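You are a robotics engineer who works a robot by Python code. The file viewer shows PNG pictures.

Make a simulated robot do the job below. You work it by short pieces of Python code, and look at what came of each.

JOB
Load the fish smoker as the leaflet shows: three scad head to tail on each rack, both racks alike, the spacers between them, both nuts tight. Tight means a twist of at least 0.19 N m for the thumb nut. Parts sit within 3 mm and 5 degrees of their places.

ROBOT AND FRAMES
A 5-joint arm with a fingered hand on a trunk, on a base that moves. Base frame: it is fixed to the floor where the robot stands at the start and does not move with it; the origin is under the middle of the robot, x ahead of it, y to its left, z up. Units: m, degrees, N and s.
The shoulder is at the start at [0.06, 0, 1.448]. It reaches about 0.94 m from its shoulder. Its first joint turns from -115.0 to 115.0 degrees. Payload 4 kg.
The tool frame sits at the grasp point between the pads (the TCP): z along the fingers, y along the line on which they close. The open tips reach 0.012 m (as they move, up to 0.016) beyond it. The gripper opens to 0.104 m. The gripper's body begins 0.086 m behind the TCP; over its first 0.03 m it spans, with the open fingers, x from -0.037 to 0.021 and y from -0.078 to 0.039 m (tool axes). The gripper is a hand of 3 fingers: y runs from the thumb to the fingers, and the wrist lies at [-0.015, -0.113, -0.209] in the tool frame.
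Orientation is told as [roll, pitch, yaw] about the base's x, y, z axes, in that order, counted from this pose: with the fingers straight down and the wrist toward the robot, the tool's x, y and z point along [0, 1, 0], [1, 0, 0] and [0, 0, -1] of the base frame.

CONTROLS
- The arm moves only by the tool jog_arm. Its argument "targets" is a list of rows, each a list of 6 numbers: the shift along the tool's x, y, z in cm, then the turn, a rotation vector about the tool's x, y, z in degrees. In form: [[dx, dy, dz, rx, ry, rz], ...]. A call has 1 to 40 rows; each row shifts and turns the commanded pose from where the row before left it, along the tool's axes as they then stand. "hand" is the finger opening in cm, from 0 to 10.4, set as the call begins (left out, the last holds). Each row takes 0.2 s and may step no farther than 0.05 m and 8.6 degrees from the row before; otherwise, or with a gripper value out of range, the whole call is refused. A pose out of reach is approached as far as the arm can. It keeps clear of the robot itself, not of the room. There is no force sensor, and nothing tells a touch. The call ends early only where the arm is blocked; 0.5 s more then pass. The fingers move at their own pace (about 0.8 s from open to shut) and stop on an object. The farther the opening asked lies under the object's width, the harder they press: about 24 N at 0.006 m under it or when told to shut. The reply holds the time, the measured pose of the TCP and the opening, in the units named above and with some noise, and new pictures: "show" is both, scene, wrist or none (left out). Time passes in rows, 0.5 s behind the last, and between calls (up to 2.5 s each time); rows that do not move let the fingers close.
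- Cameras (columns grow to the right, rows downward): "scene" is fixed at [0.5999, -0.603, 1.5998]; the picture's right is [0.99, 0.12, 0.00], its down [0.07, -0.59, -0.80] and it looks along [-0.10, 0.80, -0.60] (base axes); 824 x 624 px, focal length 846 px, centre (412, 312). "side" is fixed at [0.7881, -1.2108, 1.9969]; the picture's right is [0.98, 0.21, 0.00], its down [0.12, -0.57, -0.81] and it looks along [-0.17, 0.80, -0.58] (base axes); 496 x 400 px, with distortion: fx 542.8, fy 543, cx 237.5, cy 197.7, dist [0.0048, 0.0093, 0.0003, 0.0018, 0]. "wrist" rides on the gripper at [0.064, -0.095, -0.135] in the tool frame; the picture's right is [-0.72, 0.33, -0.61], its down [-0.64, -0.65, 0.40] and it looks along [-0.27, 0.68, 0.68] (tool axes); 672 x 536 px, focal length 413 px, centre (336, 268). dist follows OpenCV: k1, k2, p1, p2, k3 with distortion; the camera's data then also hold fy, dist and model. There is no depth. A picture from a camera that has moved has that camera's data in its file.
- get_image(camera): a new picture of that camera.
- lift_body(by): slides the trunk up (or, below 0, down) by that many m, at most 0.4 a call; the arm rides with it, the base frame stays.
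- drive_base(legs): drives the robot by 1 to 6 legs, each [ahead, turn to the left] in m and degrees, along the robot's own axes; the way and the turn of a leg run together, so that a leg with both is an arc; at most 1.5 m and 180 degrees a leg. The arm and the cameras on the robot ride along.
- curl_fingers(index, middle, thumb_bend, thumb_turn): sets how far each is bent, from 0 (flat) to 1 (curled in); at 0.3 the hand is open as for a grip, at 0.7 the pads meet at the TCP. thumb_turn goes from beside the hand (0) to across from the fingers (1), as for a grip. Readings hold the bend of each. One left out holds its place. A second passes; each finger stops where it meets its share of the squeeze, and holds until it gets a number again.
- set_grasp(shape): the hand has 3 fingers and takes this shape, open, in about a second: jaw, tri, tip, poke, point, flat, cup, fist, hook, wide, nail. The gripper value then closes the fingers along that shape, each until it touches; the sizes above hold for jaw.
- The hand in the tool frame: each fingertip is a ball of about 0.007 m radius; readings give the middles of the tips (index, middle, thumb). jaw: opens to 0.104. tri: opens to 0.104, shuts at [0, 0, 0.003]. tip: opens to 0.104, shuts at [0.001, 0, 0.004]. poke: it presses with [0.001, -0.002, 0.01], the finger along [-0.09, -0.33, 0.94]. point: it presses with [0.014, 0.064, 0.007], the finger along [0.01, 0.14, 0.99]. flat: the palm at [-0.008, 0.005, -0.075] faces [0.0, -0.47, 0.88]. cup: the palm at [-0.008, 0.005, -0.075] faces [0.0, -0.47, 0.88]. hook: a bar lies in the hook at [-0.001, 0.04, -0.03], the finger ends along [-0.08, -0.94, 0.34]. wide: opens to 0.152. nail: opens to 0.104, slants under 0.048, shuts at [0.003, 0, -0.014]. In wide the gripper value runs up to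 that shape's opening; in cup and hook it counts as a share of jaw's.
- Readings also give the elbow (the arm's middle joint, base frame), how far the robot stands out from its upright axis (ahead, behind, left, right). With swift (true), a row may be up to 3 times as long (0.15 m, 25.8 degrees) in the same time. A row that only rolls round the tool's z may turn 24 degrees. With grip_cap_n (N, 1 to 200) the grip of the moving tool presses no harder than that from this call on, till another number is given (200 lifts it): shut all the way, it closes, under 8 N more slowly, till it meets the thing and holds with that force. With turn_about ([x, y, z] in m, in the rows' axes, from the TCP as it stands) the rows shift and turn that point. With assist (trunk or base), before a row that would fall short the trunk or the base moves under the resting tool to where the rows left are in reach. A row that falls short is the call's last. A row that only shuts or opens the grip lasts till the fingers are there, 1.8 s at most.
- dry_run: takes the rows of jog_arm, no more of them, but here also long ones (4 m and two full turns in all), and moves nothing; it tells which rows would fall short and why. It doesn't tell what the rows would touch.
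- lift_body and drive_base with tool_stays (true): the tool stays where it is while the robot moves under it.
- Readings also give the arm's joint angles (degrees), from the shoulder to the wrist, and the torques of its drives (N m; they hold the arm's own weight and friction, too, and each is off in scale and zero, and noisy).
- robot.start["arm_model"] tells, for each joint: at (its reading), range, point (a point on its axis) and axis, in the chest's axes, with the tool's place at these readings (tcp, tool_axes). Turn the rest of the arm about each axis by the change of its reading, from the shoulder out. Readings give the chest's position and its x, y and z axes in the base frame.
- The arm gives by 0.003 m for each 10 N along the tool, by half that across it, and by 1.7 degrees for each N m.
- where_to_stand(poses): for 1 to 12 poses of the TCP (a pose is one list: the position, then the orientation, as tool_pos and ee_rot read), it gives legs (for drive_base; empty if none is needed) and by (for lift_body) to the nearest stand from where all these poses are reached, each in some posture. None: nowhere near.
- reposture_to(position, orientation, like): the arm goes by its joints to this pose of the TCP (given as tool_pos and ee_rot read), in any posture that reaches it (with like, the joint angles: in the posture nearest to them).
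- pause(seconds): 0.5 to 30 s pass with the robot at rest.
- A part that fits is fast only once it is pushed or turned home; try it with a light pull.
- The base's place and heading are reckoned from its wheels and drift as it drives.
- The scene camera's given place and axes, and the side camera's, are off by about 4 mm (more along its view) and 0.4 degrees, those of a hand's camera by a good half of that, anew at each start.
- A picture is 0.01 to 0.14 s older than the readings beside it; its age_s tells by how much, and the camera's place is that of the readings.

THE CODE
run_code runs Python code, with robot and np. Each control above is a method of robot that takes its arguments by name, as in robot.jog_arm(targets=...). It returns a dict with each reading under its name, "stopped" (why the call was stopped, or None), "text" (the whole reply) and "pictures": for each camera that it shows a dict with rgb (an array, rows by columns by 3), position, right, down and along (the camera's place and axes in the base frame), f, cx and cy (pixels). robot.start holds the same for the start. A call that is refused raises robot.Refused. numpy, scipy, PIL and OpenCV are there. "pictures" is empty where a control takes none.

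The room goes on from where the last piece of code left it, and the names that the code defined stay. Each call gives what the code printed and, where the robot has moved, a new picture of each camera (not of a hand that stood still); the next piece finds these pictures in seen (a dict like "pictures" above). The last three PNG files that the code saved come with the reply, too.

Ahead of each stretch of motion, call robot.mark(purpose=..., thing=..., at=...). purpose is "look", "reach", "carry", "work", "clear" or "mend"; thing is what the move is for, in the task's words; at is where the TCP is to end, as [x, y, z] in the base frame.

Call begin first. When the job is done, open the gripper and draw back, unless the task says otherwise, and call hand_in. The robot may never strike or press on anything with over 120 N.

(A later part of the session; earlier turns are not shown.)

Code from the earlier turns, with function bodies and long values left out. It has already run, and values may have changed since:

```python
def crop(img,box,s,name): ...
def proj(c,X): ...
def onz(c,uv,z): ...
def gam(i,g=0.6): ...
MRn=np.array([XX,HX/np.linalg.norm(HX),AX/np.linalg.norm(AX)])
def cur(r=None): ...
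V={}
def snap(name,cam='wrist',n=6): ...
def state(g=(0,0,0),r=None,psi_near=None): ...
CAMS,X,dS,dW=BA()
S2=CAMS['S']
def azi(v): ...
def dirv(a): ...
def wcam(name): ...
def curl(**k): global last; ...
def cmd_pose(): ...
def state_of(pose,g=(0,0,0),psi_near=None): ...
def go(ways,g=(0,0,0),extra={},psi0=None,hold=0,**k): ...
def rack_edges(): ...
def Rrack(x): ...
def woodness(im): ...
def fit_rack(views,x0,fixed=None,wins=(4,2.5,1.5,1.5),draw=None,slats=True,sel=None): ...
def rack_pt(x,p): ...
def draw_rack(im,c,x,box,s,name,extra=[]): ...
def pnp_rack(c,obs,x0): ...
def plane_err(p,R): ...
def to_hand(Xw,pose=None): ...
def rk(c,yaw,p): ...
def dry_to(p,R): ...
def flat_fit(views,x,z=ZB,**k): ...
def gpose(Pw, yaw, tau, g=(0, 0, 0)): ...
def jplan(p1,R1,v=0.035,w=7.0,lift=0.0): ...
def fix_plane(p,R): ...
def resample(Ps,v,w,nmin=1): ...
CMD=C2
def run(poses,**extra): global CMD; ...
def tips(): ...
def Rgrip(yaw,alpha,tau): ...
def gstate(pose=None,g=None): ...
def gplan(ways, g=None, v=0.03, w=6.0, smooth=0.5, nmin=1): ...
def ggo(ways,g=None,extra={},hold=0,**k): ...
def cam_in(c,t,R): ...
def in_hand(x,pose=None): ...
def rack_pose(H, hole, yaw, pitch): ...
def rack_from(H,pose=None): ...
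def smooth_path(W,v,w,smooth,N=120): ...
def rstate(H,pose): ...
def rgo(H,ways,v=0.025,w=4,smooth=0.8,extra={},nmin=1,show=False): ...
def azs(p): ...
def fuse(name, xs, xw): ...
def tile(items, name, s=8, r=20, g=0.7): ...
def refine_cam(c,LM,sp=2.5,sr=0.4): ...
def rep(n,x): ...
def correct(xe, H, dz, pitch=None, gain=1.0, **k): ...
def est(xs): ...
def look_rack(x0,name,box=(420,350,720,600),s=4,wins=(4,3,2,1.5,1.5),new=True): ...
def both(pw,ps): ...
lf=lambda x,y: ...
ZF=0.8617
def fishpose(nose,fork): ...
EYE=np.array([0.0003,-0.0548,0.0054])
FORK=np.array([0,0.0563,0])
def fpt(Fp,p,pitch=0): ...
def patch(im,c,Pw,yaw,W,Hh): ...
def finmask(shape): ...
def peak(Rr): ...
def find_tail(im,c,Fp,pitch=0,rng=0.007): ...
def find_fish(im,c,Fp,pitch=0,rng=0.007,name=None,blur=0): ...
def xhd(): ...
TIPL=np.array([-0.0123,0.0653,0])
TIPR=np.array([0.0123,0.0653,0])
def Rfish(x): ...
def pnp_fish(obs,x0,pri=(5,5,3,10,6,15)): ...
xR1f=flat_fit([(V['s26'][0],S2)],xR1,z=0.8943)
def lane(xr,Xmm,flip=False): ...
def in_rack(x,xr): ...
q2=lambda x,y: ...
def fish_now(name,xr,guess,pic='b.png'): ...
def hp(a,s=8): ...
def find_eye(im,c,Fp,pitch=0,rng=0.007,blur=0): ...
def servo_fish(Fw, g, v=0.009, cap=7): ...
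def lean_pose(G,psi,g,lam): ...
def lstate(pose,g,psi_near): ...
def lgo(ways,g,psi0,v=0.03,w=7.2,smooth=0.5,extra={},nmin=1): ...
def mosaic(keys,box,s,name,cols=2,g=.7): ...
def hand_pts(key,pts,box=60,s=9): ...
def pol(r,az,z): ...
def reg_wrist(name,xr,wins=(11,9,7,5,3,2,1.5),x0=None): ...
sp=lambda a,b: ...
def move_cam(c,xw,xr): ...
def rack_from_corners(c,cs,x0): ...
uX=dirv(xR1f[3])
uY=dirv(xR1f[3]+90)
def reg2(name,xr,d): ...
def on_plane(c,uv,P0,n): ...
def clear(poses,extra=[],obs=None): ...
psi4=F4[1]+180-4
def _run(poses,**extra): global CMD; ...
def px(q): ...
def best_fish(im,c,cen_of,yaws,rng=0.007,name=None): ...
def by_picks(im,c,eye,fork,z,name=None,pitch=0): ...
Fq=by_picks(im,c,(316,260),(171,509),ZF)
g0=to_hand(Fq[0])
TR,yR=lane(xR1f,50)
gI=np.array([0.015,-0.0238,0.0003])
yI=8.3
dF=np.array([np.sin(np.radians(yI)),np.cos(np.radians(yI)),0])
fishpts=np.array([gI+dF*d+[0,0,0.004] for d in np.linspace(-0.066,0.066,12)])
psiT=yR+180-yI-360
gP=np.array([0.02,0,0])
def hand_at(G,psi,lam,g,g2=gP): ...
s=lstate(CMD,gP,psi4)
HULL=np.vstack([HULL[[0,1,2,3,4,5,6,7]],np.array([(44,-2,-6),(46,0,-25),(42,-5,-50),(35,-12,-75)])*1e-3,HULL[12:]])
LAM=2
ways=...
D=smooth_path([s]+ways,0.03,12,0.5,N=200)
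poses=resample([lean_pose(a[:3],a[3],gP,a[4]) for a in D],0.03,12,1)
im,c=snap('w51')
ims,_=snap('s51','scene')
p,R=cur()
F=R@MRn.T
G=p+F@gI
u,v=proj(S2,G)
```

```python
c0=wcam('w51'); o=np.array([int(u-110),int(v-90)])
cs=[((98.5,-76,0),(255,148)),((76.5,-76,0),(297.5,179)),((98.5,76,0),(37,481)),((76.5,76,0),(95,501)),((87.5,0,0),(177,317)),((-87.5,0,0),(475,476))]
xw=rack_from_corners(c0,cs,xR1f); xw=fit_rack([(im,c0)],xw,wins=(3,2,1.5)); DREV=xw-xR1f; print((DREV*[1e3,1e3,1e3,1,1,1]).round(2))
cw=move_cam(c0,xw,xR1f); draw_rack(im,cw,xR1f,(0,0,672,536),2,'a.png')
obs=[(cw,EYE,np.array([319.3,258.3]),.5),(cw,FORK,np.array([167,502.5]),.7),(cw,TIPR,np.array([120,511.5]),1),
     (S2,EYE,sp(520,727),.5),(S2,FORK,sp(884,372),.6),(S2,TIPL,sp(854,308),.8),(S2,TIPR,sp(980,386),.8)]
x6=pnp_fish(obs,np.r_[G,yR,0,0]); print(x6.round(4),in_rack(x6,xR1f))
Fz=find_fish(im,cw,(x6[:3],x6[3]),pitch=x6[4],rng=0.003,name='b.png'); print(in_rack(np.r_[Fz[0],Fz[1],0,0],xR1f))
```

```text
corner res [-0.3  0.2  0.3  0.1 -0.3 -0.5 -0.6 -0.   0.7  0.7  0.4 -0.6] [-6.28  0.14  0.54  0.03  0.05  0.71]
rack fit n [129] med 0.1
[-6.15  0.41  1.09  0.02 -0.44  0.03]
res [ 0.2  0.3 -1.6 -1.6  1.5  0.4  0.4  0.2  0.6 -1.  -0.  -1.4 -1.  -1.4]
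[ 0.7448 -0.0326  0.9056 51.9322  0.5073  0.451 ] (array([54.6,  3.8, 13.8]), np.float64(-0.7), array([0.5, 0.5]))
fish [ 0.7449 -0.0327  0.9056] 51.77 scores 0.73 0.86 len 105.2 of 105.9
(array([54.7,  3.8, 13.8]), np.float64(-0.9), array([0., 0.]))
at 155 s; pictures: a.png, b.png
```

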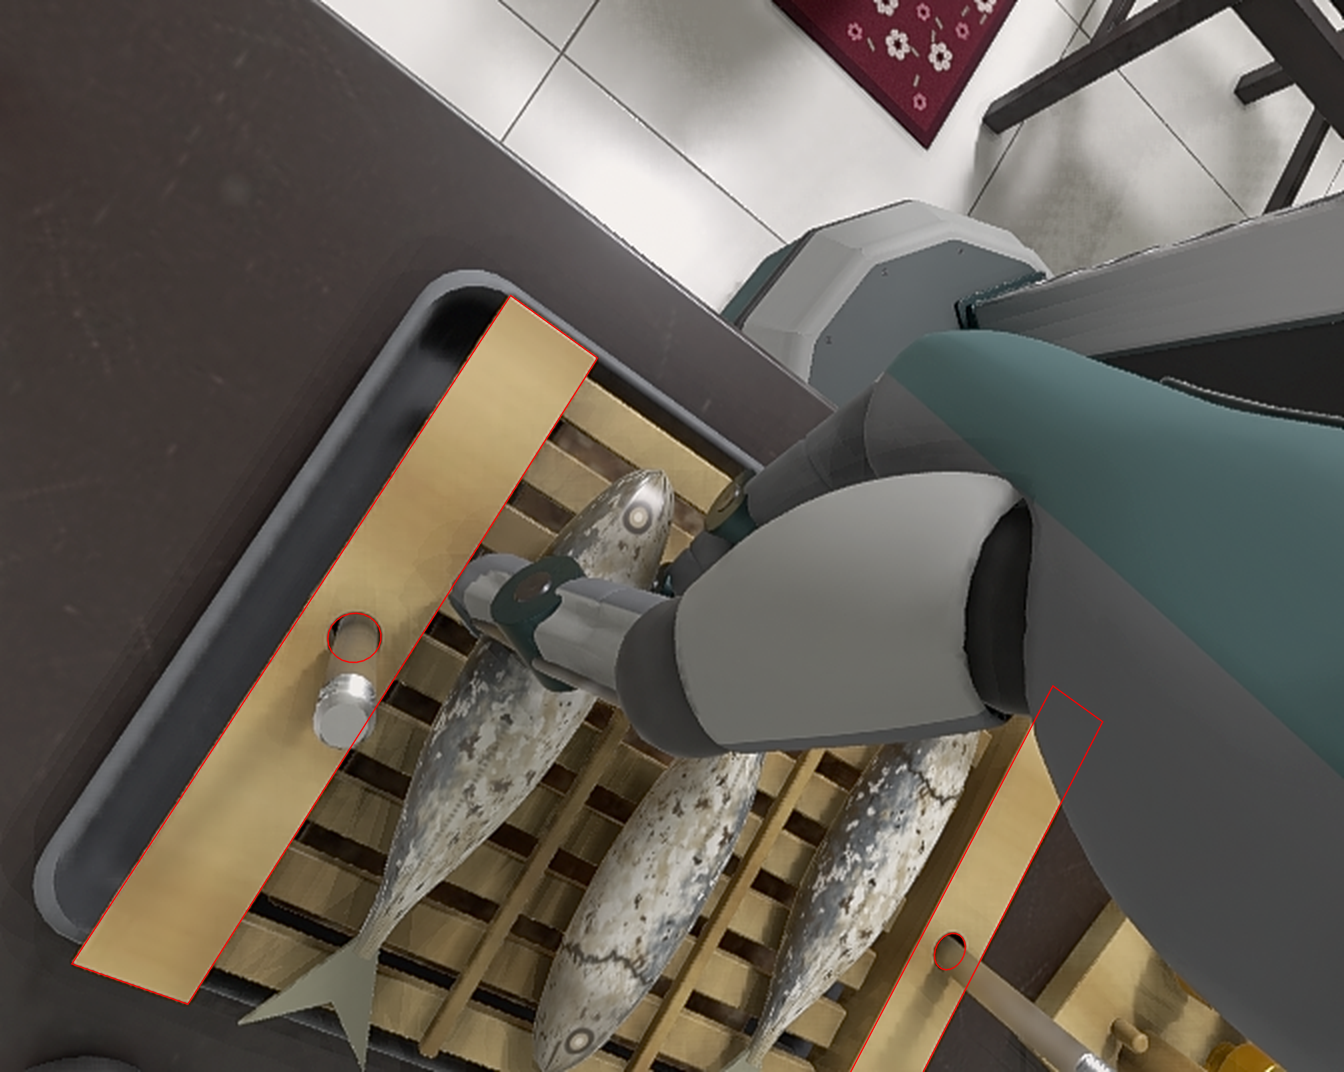

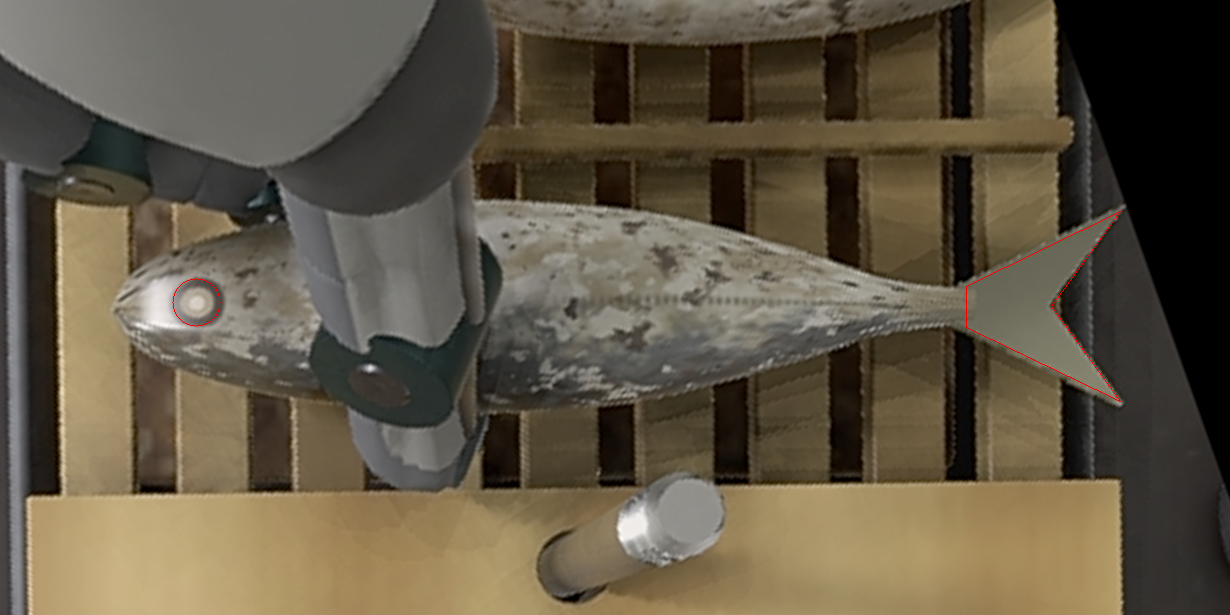

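```python
s=lstate(CMD,gI,psiT); t=s.copy(); t[:3]+=-0.0053*uX-0.0038*uY; t[3]+=1.5; m=t.copy(); m[2]-=0.006; t[2]-=0.0135
lgo([m,t],gI,psiT,v=0.006)
im,c=snap('w52'); cw=reg2('w52',xR1f,DREV)
Fz=find_fish(im,cw,(TR,yR),rng=0.005,name='b.png'); print(in_rack(np.r_[Fz[0],Fz[1],0,0],xR1f))
ims,_=snap('s52','scene'); Fs=find_fish(ims,S2,(TR,yR),blur=2,rng=0.004); print(in_rack(np.r_[Fs[0],Fs[1],0,0],xR1f))
```

```text
t 155.7 stopped None pos [0.7062, -0.0397, 0.8951] rot [-1.8, 35.5, -135.2] q [13.2, 47.7, 0.0, 94.9, 0.0, 39.5, 136.7] tq [0.44, -14.57, -0.43, -6.58, 0.03, -0.05, -0.06]
  bend [0.72, 1.0, 0.71, 0.78] xhd [[4.7, 2.2, 1.5], [-10.1, 28.8, -49.8], [36.5, -2.1, -5.6]]
  lstate [   0.7335   -0.0331    0.8938 -134.1348    2.0873] want [   0.7333   -0.0317    0.8933 -134.1796    2.    ]
rack fit n [83] med 0.11
 diff [-6.31  0.2  -0.37  0.15 -0.58  0.18]
fish [ 0.7393 -0.0335  0.8918] 53.25 scores 0.69 0.9 len 106.2 of 105.9
(array([50.7, -0.2, -0. ]), np.float64(0.6), array([0., 0.]))
fish [ 0.7394 -0.0326  0.8918] 53.07 scores 0.74 0.89 len 105.4 of 105.9
(array([50.3,  0.6, -0. ]), np.float64(0.4), array([0., 0.]))
at 156 s; pictures: scene, wrist, side, b.png
```

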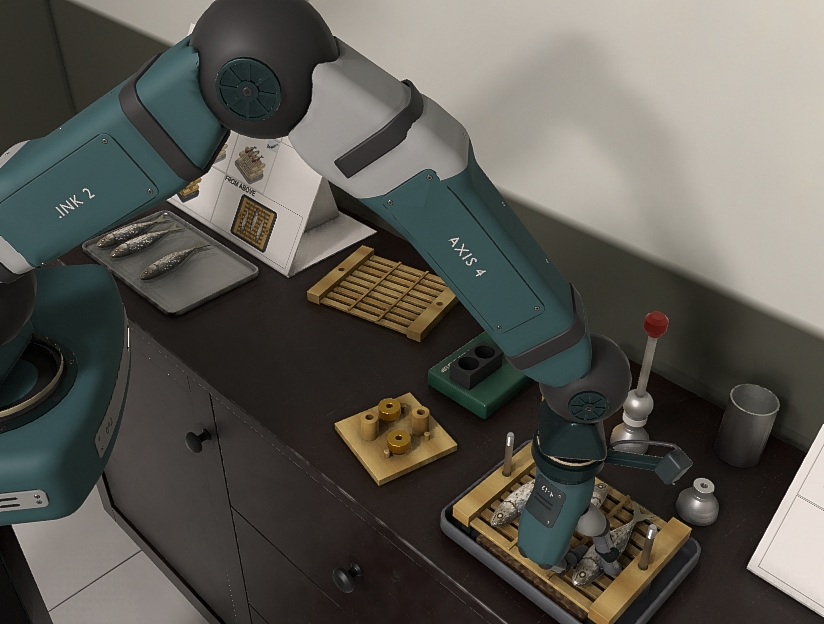

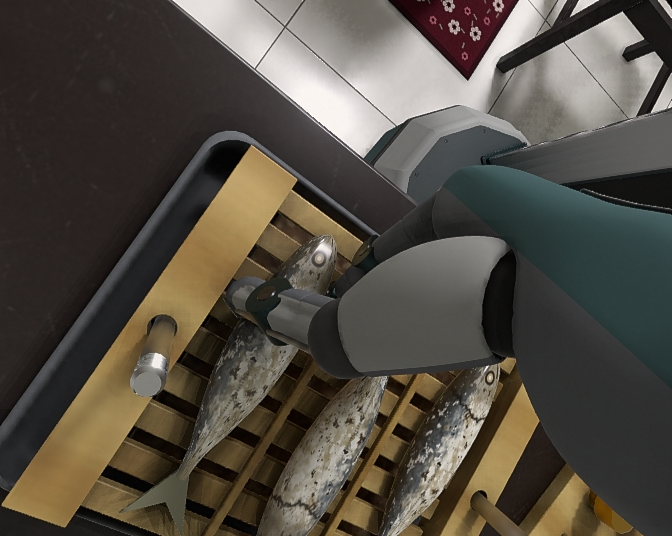

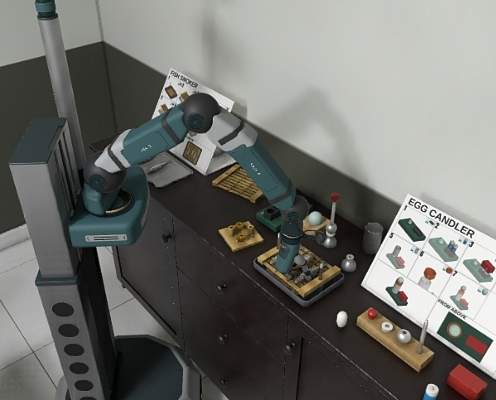

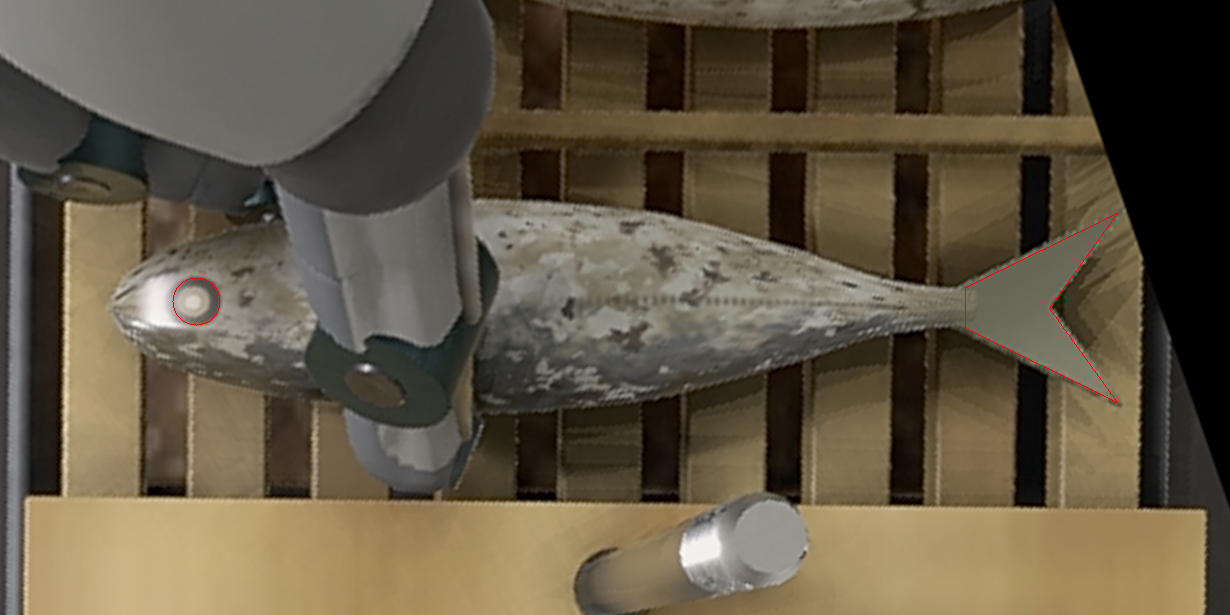

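```python
robot.mark(purpose='clear',thing='scad 3',at=[0.70,-0.035,0.98])
curl(thumb_bend=0.65,thumb_turn=0.71)
im,c=snap('w53'); cw=reg2('w53',xR1f,DREV)
Fz=find_fish(im,cw,(TR,yR),rng=0.005,name='b.png'); print(in_rack(np.r_[Fz[0],Fz[1],0,0],xR1f))
ims,_=snap('s53','scene',10); Fs=find_fish(ims,S2,(TR,yR),blur=2,rng=0.004); print(in_rack(np.r_[Fs[0],Fs[1],0,0],xR1f))
crop(gam(ims,.7),(325,380,465,495),9,'a.png')
print(X)
```

```text
curl {'thumb_bend': 0.65, 'thumb_turn': 0.71} 
 157.0 [0.72, 1.0, 0.66, 0.75] [[5.0, 1.9, 2.7], [-10.1, 28.8, -49.8], [40.0, -10.9, -10.5]] 0.0248 None
rack fit n [116] med 0.08
 diff [-6.22  0.25 -0.46  0.15 -0.56  0.21]
fish [ 0.7418 -0.0352  0.8918] 52.85 scores 0.72 0.9 len 106.2 of 105.9
(array([53.8, -0. , -0. ]), np.float64(0.2), array([0., 0.]))
fish [ 0.7419 -0.0351  0.8918] 52.76 scores 0.74 0.89 len 105.7 of 105.9
(array([53.8,  0. , -0. ]), np.float64(0.1), array([0., 0.]))
[-0.0003 -0.0008  0.0036]
{'A1': array([0.349 , 0.1679, 0.8648]), 'A2': array([0.3679, 0.1566, 0.8646]), 'A2b': array([0.3677, 0.1565, 0.8489]), 'A3': array([0.4447, 0.2876, 0.8647]), 'A4': array([0.4258, 0.2988, 0.8647]), 'A5': array([0.1978, 0.2564, 0.8647]), 'A6': array([0.2172, 0.2448, 0.8646]), 'A6b': array([0.217 , 0.2448, 0.849 ]), 'A7': array([0.2942, 0.3754, 0.8647]), 'A8': array([0.2747, 0.3878, 0.8647]), 'Ad1': array([0.3062, 0.196 , 0.8582]), 'Ad2': array([0.3802, 0.3223, 0.8582]), 'AhL': array([0.2455, 0.3161, 0.8647]), 'AhR': array([0.3964, 0.2277, 0.8647]), 'B1': array([0.4823, 0.3332, 0.8647]), 'B1b': array([0.4822, 0.3332, 0.8489]), 'B2': array([0.5021, 0.3247, 0.8647]), 'B2b': array([0.502 , 0.3245, 0.8489]), 'B3': array([0.5632, 0.4626, 0.8647]), 'B4': array([0.543 , 0.4728, 0.8647]), 'B5': array([0.3219, 0.4024, 0.8647]), 'B6': array([0.3424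, 0.394 , 0.8647]), 'B7': array([0.4033, 0.5335, 0.8647]), 'B8': array([0.383 , 0.543 , 0.8647]), 'Bd1': array([0.4364, 0.356 , 0.8581]), 'BhL': array([0.3617, 0.4678, 0.8647]), 'BhR': array([0.5222, 0.3974, 0.8647]), 'bL': array([0.6296, 0.051 , 0.8783]), 'bR': array([ 0.7681, -0.0554,  0.8782]), 'cBL': array([0.6859, 0.0954, 0.8572]), 'cFL': array([ 0.6016, -0.0144,  0.8571]), 'cFR': array([ 0.7123, -0.0994,  0.8573]), 'g2': array([0.4888, 0.0914, 0.8679]), 'g3': array([0.5326, 0.1266, 0.8675]), 'k1': array([0.4161, 0.1395, 0.8577]), 'k2': array([0.5017, 0.2087, 0.8577]), 'k3': array([0.5708, 0.1228, 0.8577]), 'k4': array([0.4853, 0.0534, 0.8576]), 'n1': array([0.4827, 0.1581, 0.8785]), 'n2': array([0.5016, 0.1049, 0.8785]), 'pL': array([0.6296, 0.0509, 0.9535]), 'pR': array([ 0.768 , -0.0553,  0.9535]), 'sLb': array([0.6663, 0.0988, 0.8782]), 'sLf': array([0.5928, 0.0031, 0.8782]), 'sRb': array([ 0.8047, -0.0076,  0.8782]), 'sRf': array([ 0.7313, -0.1031,  0.8782]), 'sp1': array([0.4634, 0.1247, 0.8883]), 'sp2': array([0.5235, 0.1415, 0.8882])}
at 157 s; pictures: scene, wrist, side, b.png, a.png
```

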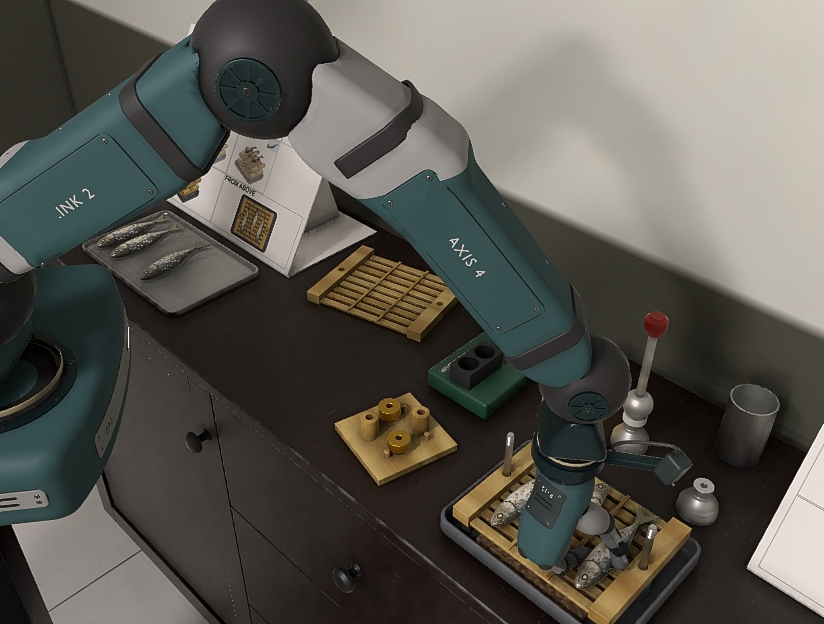

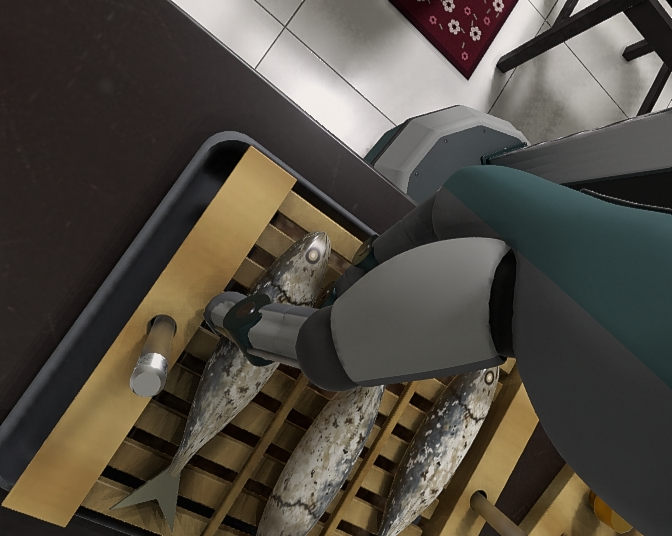

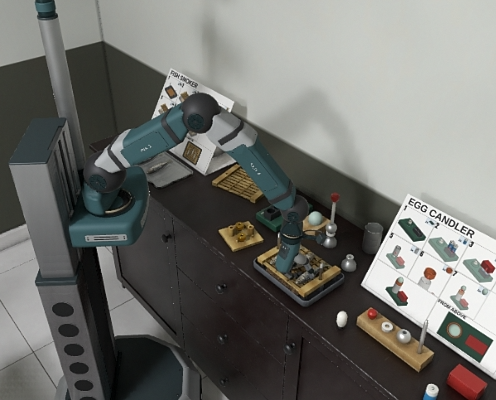

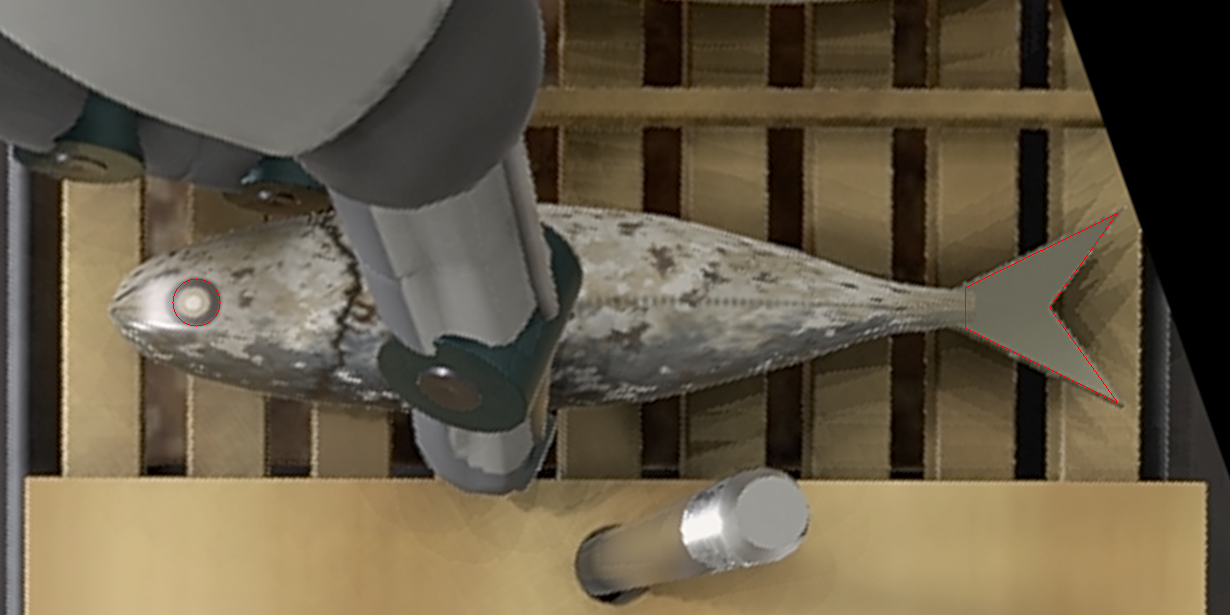

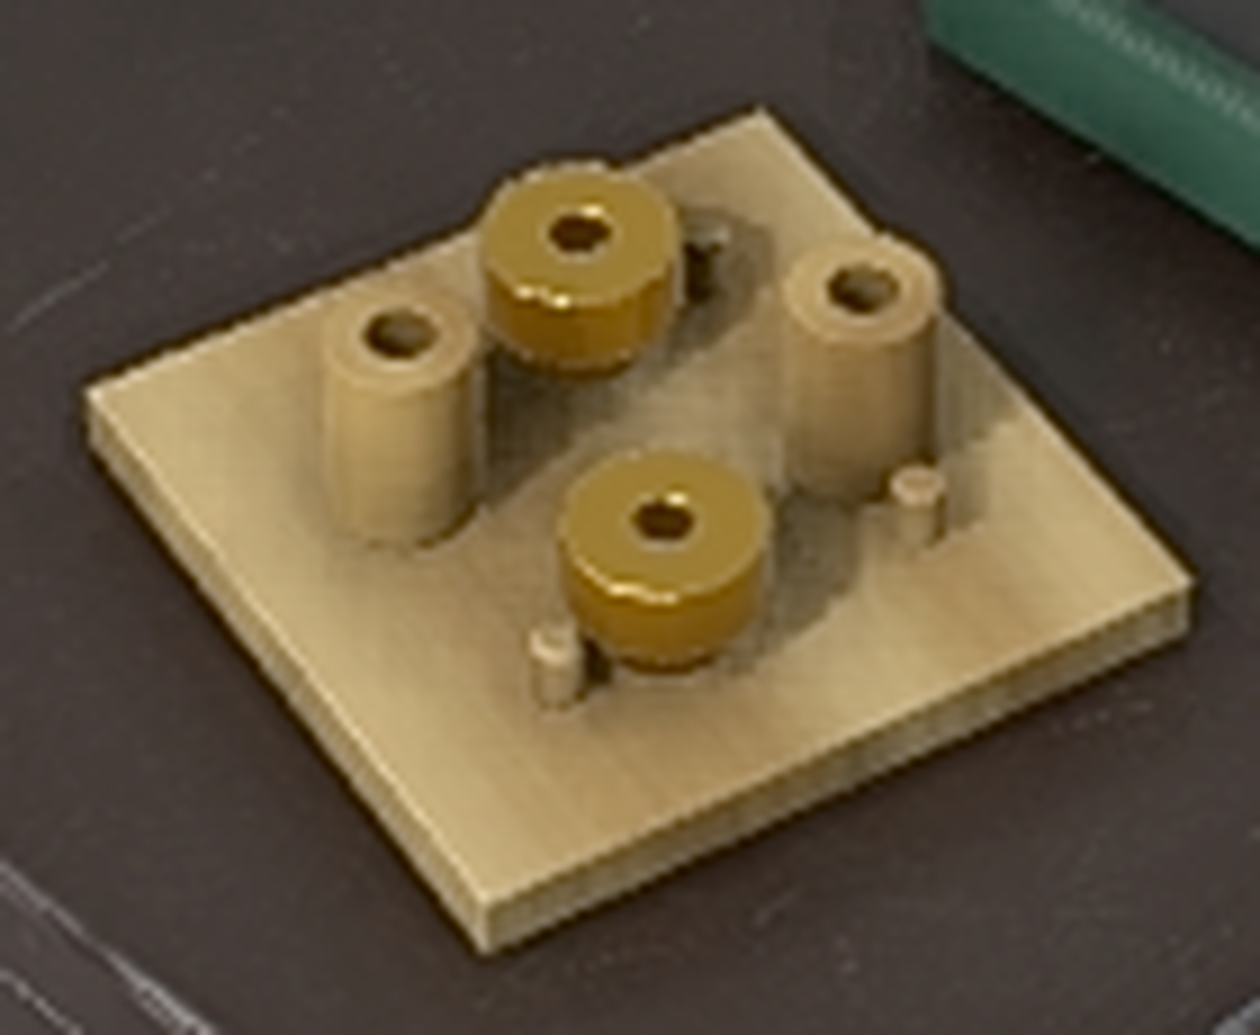

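```python
robot.mark(purpose='mend',thing='scad 3 (3.8 mm right of its place)',at=[float(v) for v in cur()[0]-0.006*uX])
curl(thumb_bend=0.72,thumb_turn=0.70)
def right_fish(n):
    im,c=snap('w'+n); cw=reg2('w'+n,xR1f,DREV)
    Fz=find_fish(im,cw,(TR+0.002*uX,yR),rng=0.005,name='b.png'); a=in_rack(np.r_[Fz[0],Fz[1],0,0],xR1f); print(a[:2]); return a
a=right_fish('54')
s=lstate(CMD,gI,psiT); t=s.copy(); t[:3]+=-0.0055*uX; t[2]+=0.0005
lgo([t],gI,psiT,v=0.002)
a=right_fish('55')
```

```text
curl {'thumb_bend': 0.72, 'thumb_turn': 0.7} 
 158.3 [0.72, 1.0, 0.73, 0.73] [[5.0, 1.9, 2.7], [-10.1, 28.8, -49.8], [40.7, -0.6, -7.5]] 0.0222 None
rack fit n [118] med 0.1
 diff [-5.42  0.28  0.   -0.02 -0.54  0.06]
fish [ 0.7409 -0.0366  0.8918] 48.26 scores 0.74 0.89 len 106.3 of 105.9
(array([53.9, -1.8, -0. ]), np.float64(-4.4))
t 159.4 stopped None pos [0.7024, -0.0368, 0.8973] rot [-1.6, 35.6, -135.3] q [12.8, 47.1, 0.0, 95.9, 0.0, 39.0, 137.2] tq [-1.67, -12.94, -0.66, -3.96, 0.02, 0.88, -0.16]
  bend [0.72, 1.0, 0.75, 0.72] xhd [[4.8, 2.5, 1.4], [-10.1, 28.8, -49.8], [40.8, 1.6, -4.8]]
  off 3.0 0.2 cmd moved by [ 0.5 -0.3  1.2]
  lstate [   0.7297   -0.0303    0.8961 -134.3524    1.9036] want [   0.729    -0.0283    0.8938 -134.1796    2.    ]
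rack fit n [124] med 0.1
 diff [-6.67  1.81  0.57 -0.2  -0.54  0.31]
fish [ 0.7408 -0.0366  0.8918] 46.1 scores 0.58 0.87 len 106.3 of 105.9
(array([53.8, -1.8, -0. ]), np.float64(-6.5))
at 159 s; pictures: scene, wrist, side, b.png
```

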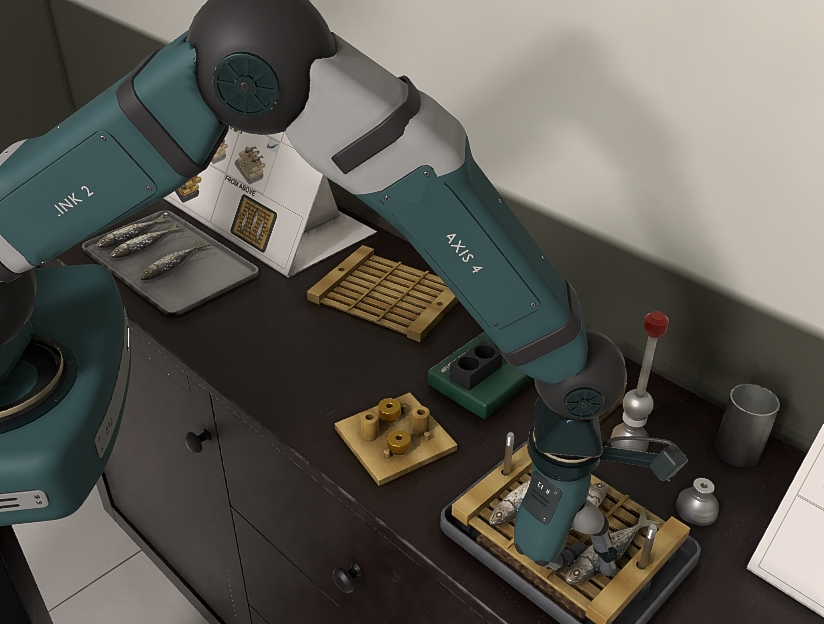

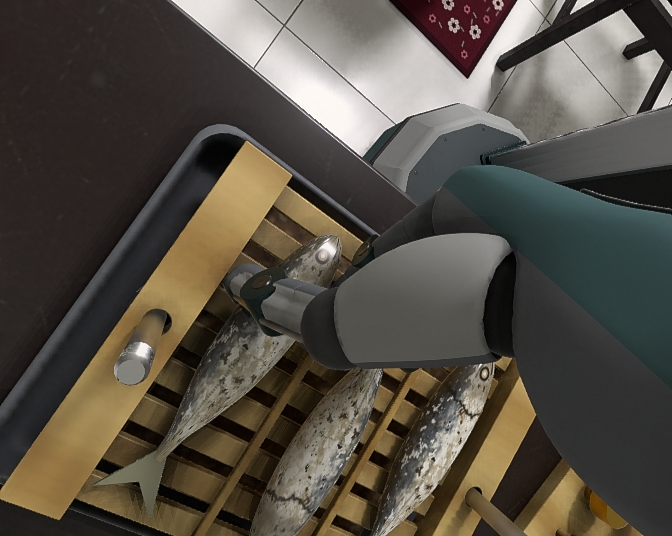

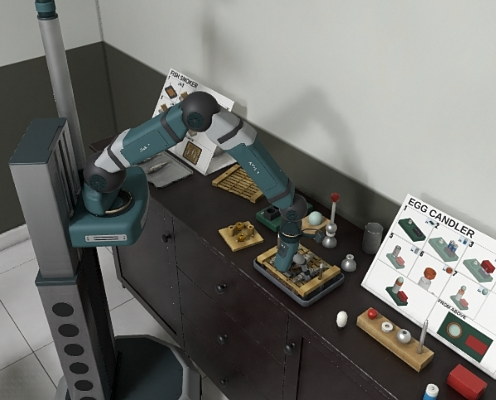

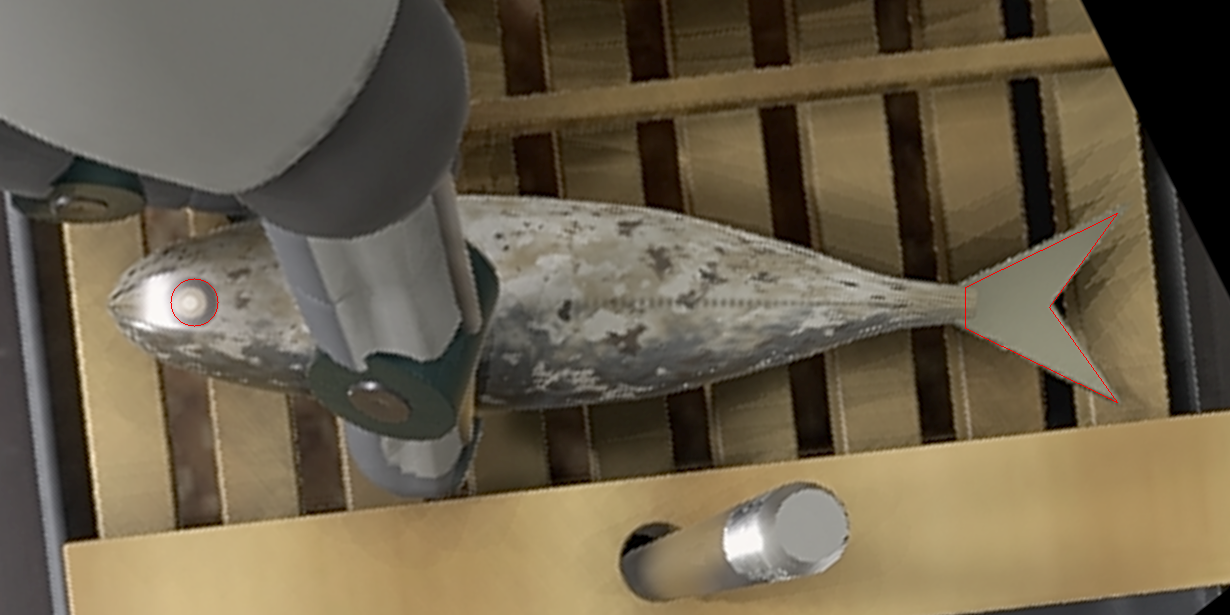

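```python
ims,_=snap('s55','scene',10)
xs=fit_rack([(ims,S2)],xR1f,fixed=np.array([0,0,1,0,1,1],bool)); d=(xs-xR1f); print('rack',(d[:3]@Rrack(xR1f)*1000).round(2),d[3].round(2))
xs0=fit_rack([(V['s53'][0],S2)],xR1f,fixed=np.array([0,0,1,0,1,1],bool)); d=(xs0-xR1f); print('rack before',(d[:3]@Rrack(xR1f)*1000).round(2),d[3].round(2))
A=V['s53'][0].astype(float); B=ims.astype(float)
b=(430,420,720,624)
mosaic(['s53','s55'],b,2.4,'a.png')
Dm=np.clip(128+3*(B-A),0,255).astype(np.uint8); crop(Dm,b,4.5,'b.png')
```

```text
rack fit n [142] med 0.14
rack [-1.7  -0.19 -0.  ] -0.23
rack fit n [146] med 0.13
rack before [ 0.1  -0.36 -0.  ] 0.01
at 159 s; pictures: a.png, b.png
```

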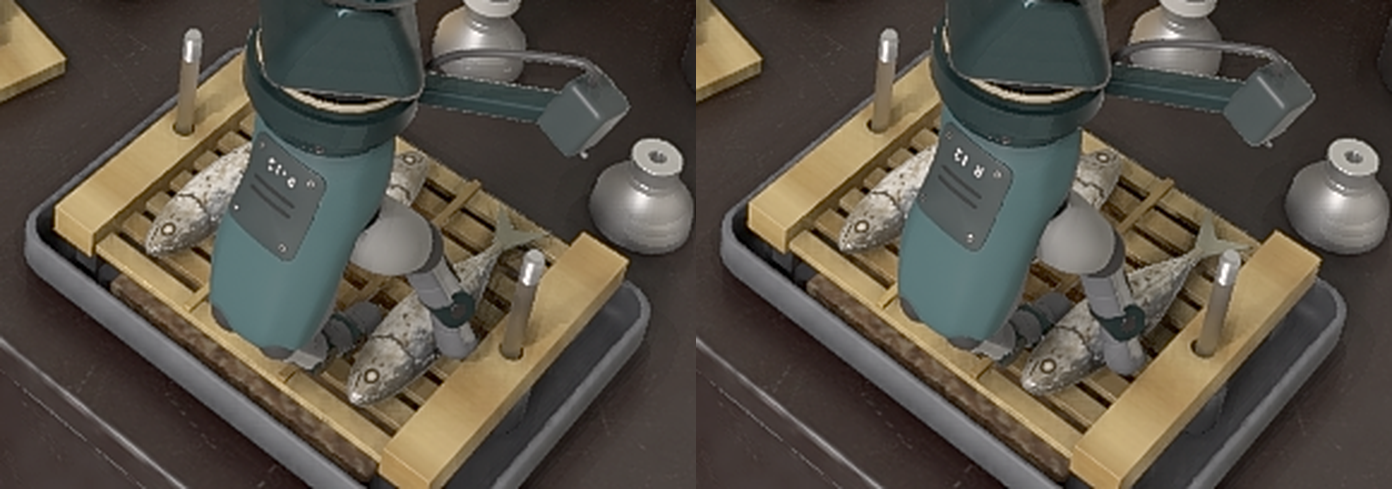

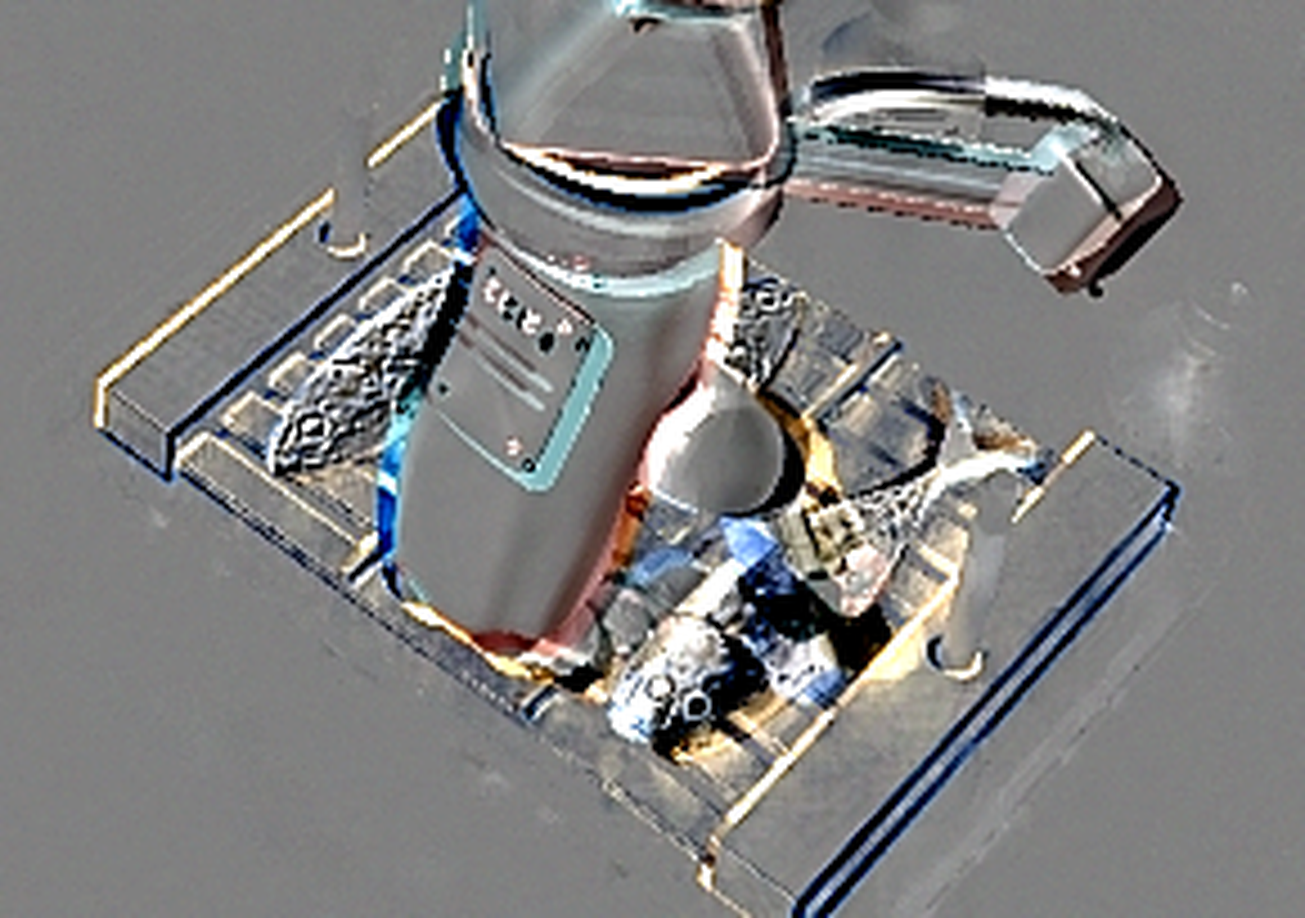

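```python
xP=np.r_[(X['pL'][:2]+X['pR'][:2])/2,xR1f[2],azi(X['pR']-X['pL']),0,0]; print(xP)
s=lstate(CMD,gI,psiT); t=s.copy(); t[:3]+=0.0040*uX; t[2]=0.8936; print(s.round(4))
lgo([t],gI,psiT,v=0.002)
def rack_now(n,x0):
    ims,_=snap('s'+n,'scene',8); xs=fit_rack([(ims,S2)],x0,fixed=np.array([0,0,1,0,1,1],bool)); d=xs-xP; print('rack vs posts',(d[:2]@Rrack(xP)[:2,:2]*1000).round(2),d[3].round(2)); return xs
xs=rack_now('56',xR1f)
a=right_fish('56')
```

```text
[  0.6988  -0.0022   0.8943 -37.5109   0.       0.    ]
[   0.7294   -0.0287    0.895  -134.2447    1.9613]
t 160.5 stopped None pos [0.7048, -0.0365, 0.8957] rot [-1.6, 35.6, -135.0] q [13.0, 47.4, 0.0, 95.4, 0.0, 39.1, 136.9] tq [2.06, -13.37, -0.44, -4.86, 0.06, 0.13, 0.02]
  bend [0.72, 1.0, 0.73, 0.74] xhd [[4.8, 2.5, 1.4], [-10.1, 28.8, -49.8], [40.7, 0.6, -6.3]]
  lstate [   0.7321   -0.0298    0.8945 -134.0527    1.9037] want [   0.7326   -0.0311    0.8936 -134.2447    1.9613]
rack fit n [142] med 0.09
rack vs posts [-1.23 -0.24] -0.18
rack fit n [122] med 0.08
 diff [-7.23  2.12 -0.25 -0.31 -0.42  0.2 ]
fish [ 0.7412 -0.0364  0.8918] 48.01 scores 0.73 0.89 len 106.3 of 105.9
(array([54. , -1.3, -0. ]), np.float64(-4.6))
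at 161 s; pictures: scene, wrist, side, b.png
```

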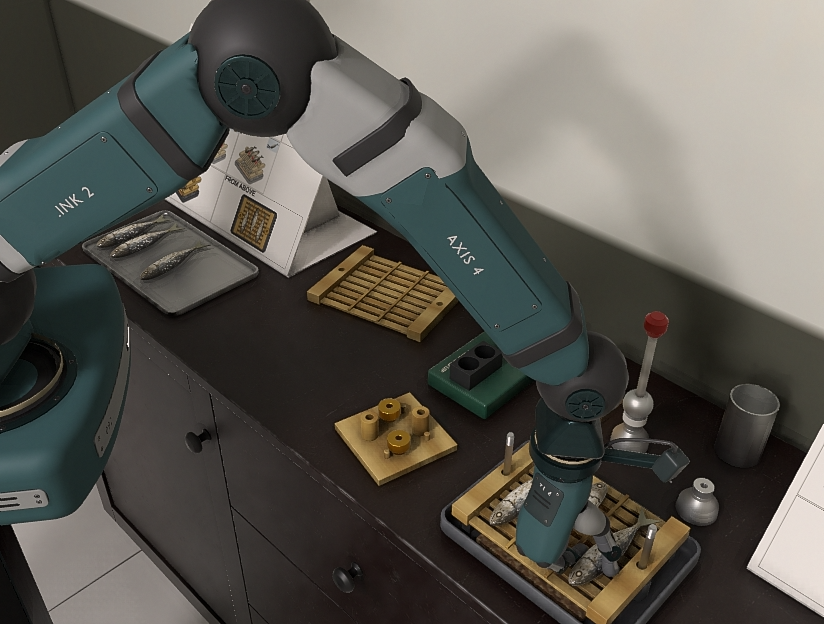

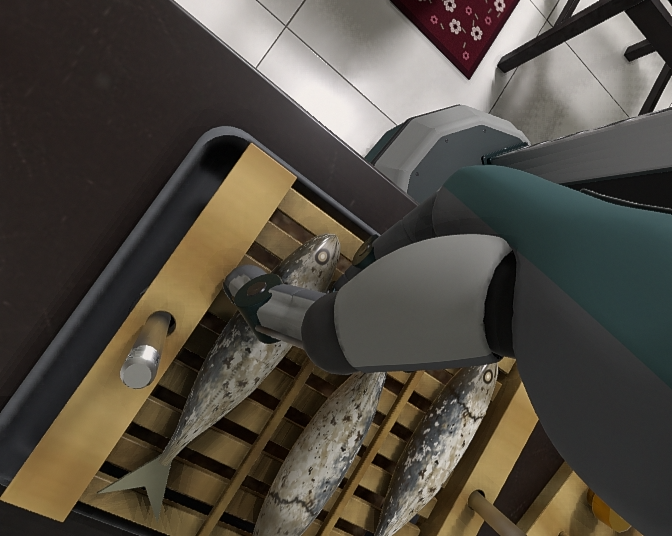

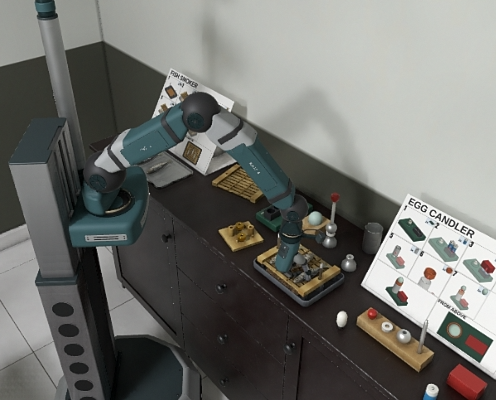

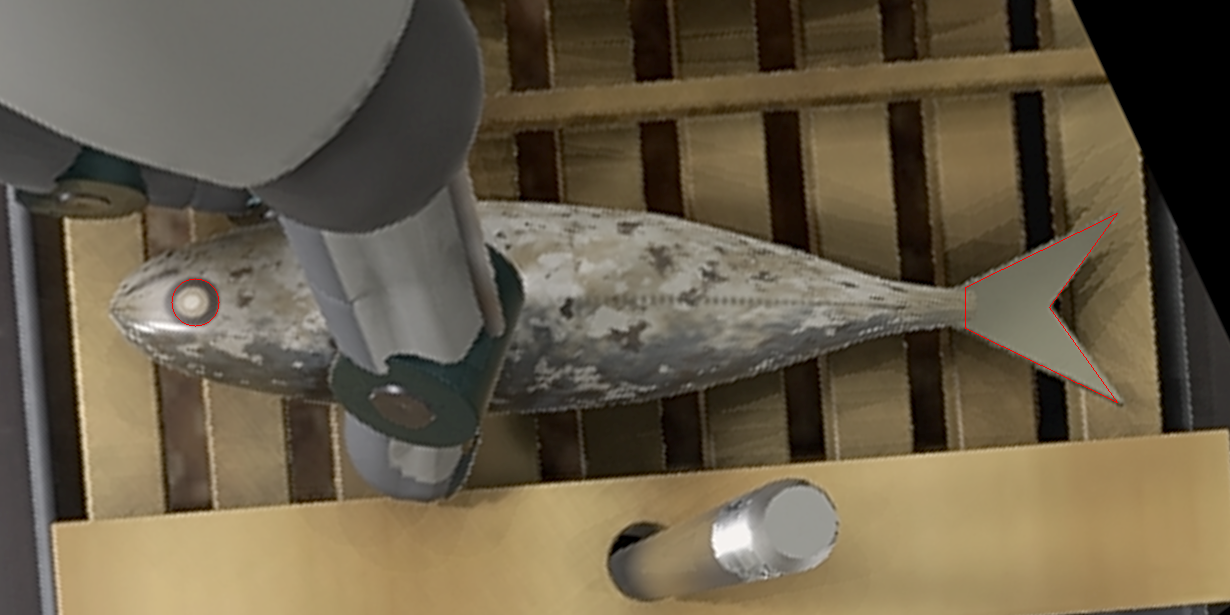

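```python
xR1=xs.copy()
curl(thumb_bend=0.71,thumb_turn=0.765)
s=lstate(cur(),gI,psiT); t=s.copy(); t[:3]+=-0.0012*uX; t[2]=0.8962; t[3]=lstate(CMD,gI,psiT)[3]; t[4]=2
lgo([t],gI,psiT,v=0.003)
def right_fish(n,dz=0):
    im,c=snap('w'+n); cw=reg2('w'+n,xR1,DREV); TR,yR=lane(xR1,50)
    Fz=find_fish(im,cw,(TR+[0,0,dz],yR),rng=0.007,name='b.png'); a=in_rack(np.r_[Fz[0],Fz[1],0,0],xR1); print('wrist',a[:2])
    ims,_=snap('s'+n,'scene',8); Fs=find_fish(ims,S2,Fz,blur=2,rng=0.004); print('scene',in_rack(np.r_[Fs[0],Fs[1],0,0],xR1)[:2]); return a
a=right_fish('57',0.002)
```

```text
curl {'thumb_bend': 0.71, 'thumb_turn': 0.765} 
 161.8 [0.72, 1.0, 0.67, 0.77] [[5.0, 1.1, 0.8], [-10.1, 28.8, -49.8], [36.8, -7.3, -8.5]] 0.0198 None
t 162.4 stopped None pos [0.7034, -0.0379, 0.8983] rot [-1.7, 35.5, -135.3] q [13.0, 47.1, 0.0, 95.7, 0.0, 39.3, 137.0] tq [0.51, -14.4, -0.32, -6.13, 0.0, 0.08, -0.03]
  bend [0.72, 1.0, 0.67, 0.77] xhd [[5.5, 2.7, 1.5], [-10.1, 28.8, -49.8], [36.9, -7.6, -8.6]]
  lstate [   0.7307   -0.0313    0.897  -134.2947    2.0324] want [   0.7306   -0.0312    0.8962 -134.2448    2.    ]
rack fit n [128] med 0.07
 diff [-5.37  1.29  1.55  0.04 -0.3   0.24]
fish [ 0.7417 -0.036   0.894 ] 50.97 scores 0.78 0.15 len 100.2 of 105.9
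wrist (array([55.8, -0.2,  2. ]), np.float64(-1.3))
fish [ 0.7445 -0.0383  0.894 ] 46.98 scores 0.46 0.1 len 99.9 of 105.9
scene (array([59.4, -0.3,  2. ]), np.float64(-5.3))
at 162 s; pictures: scene, wrist, side, b.png
```

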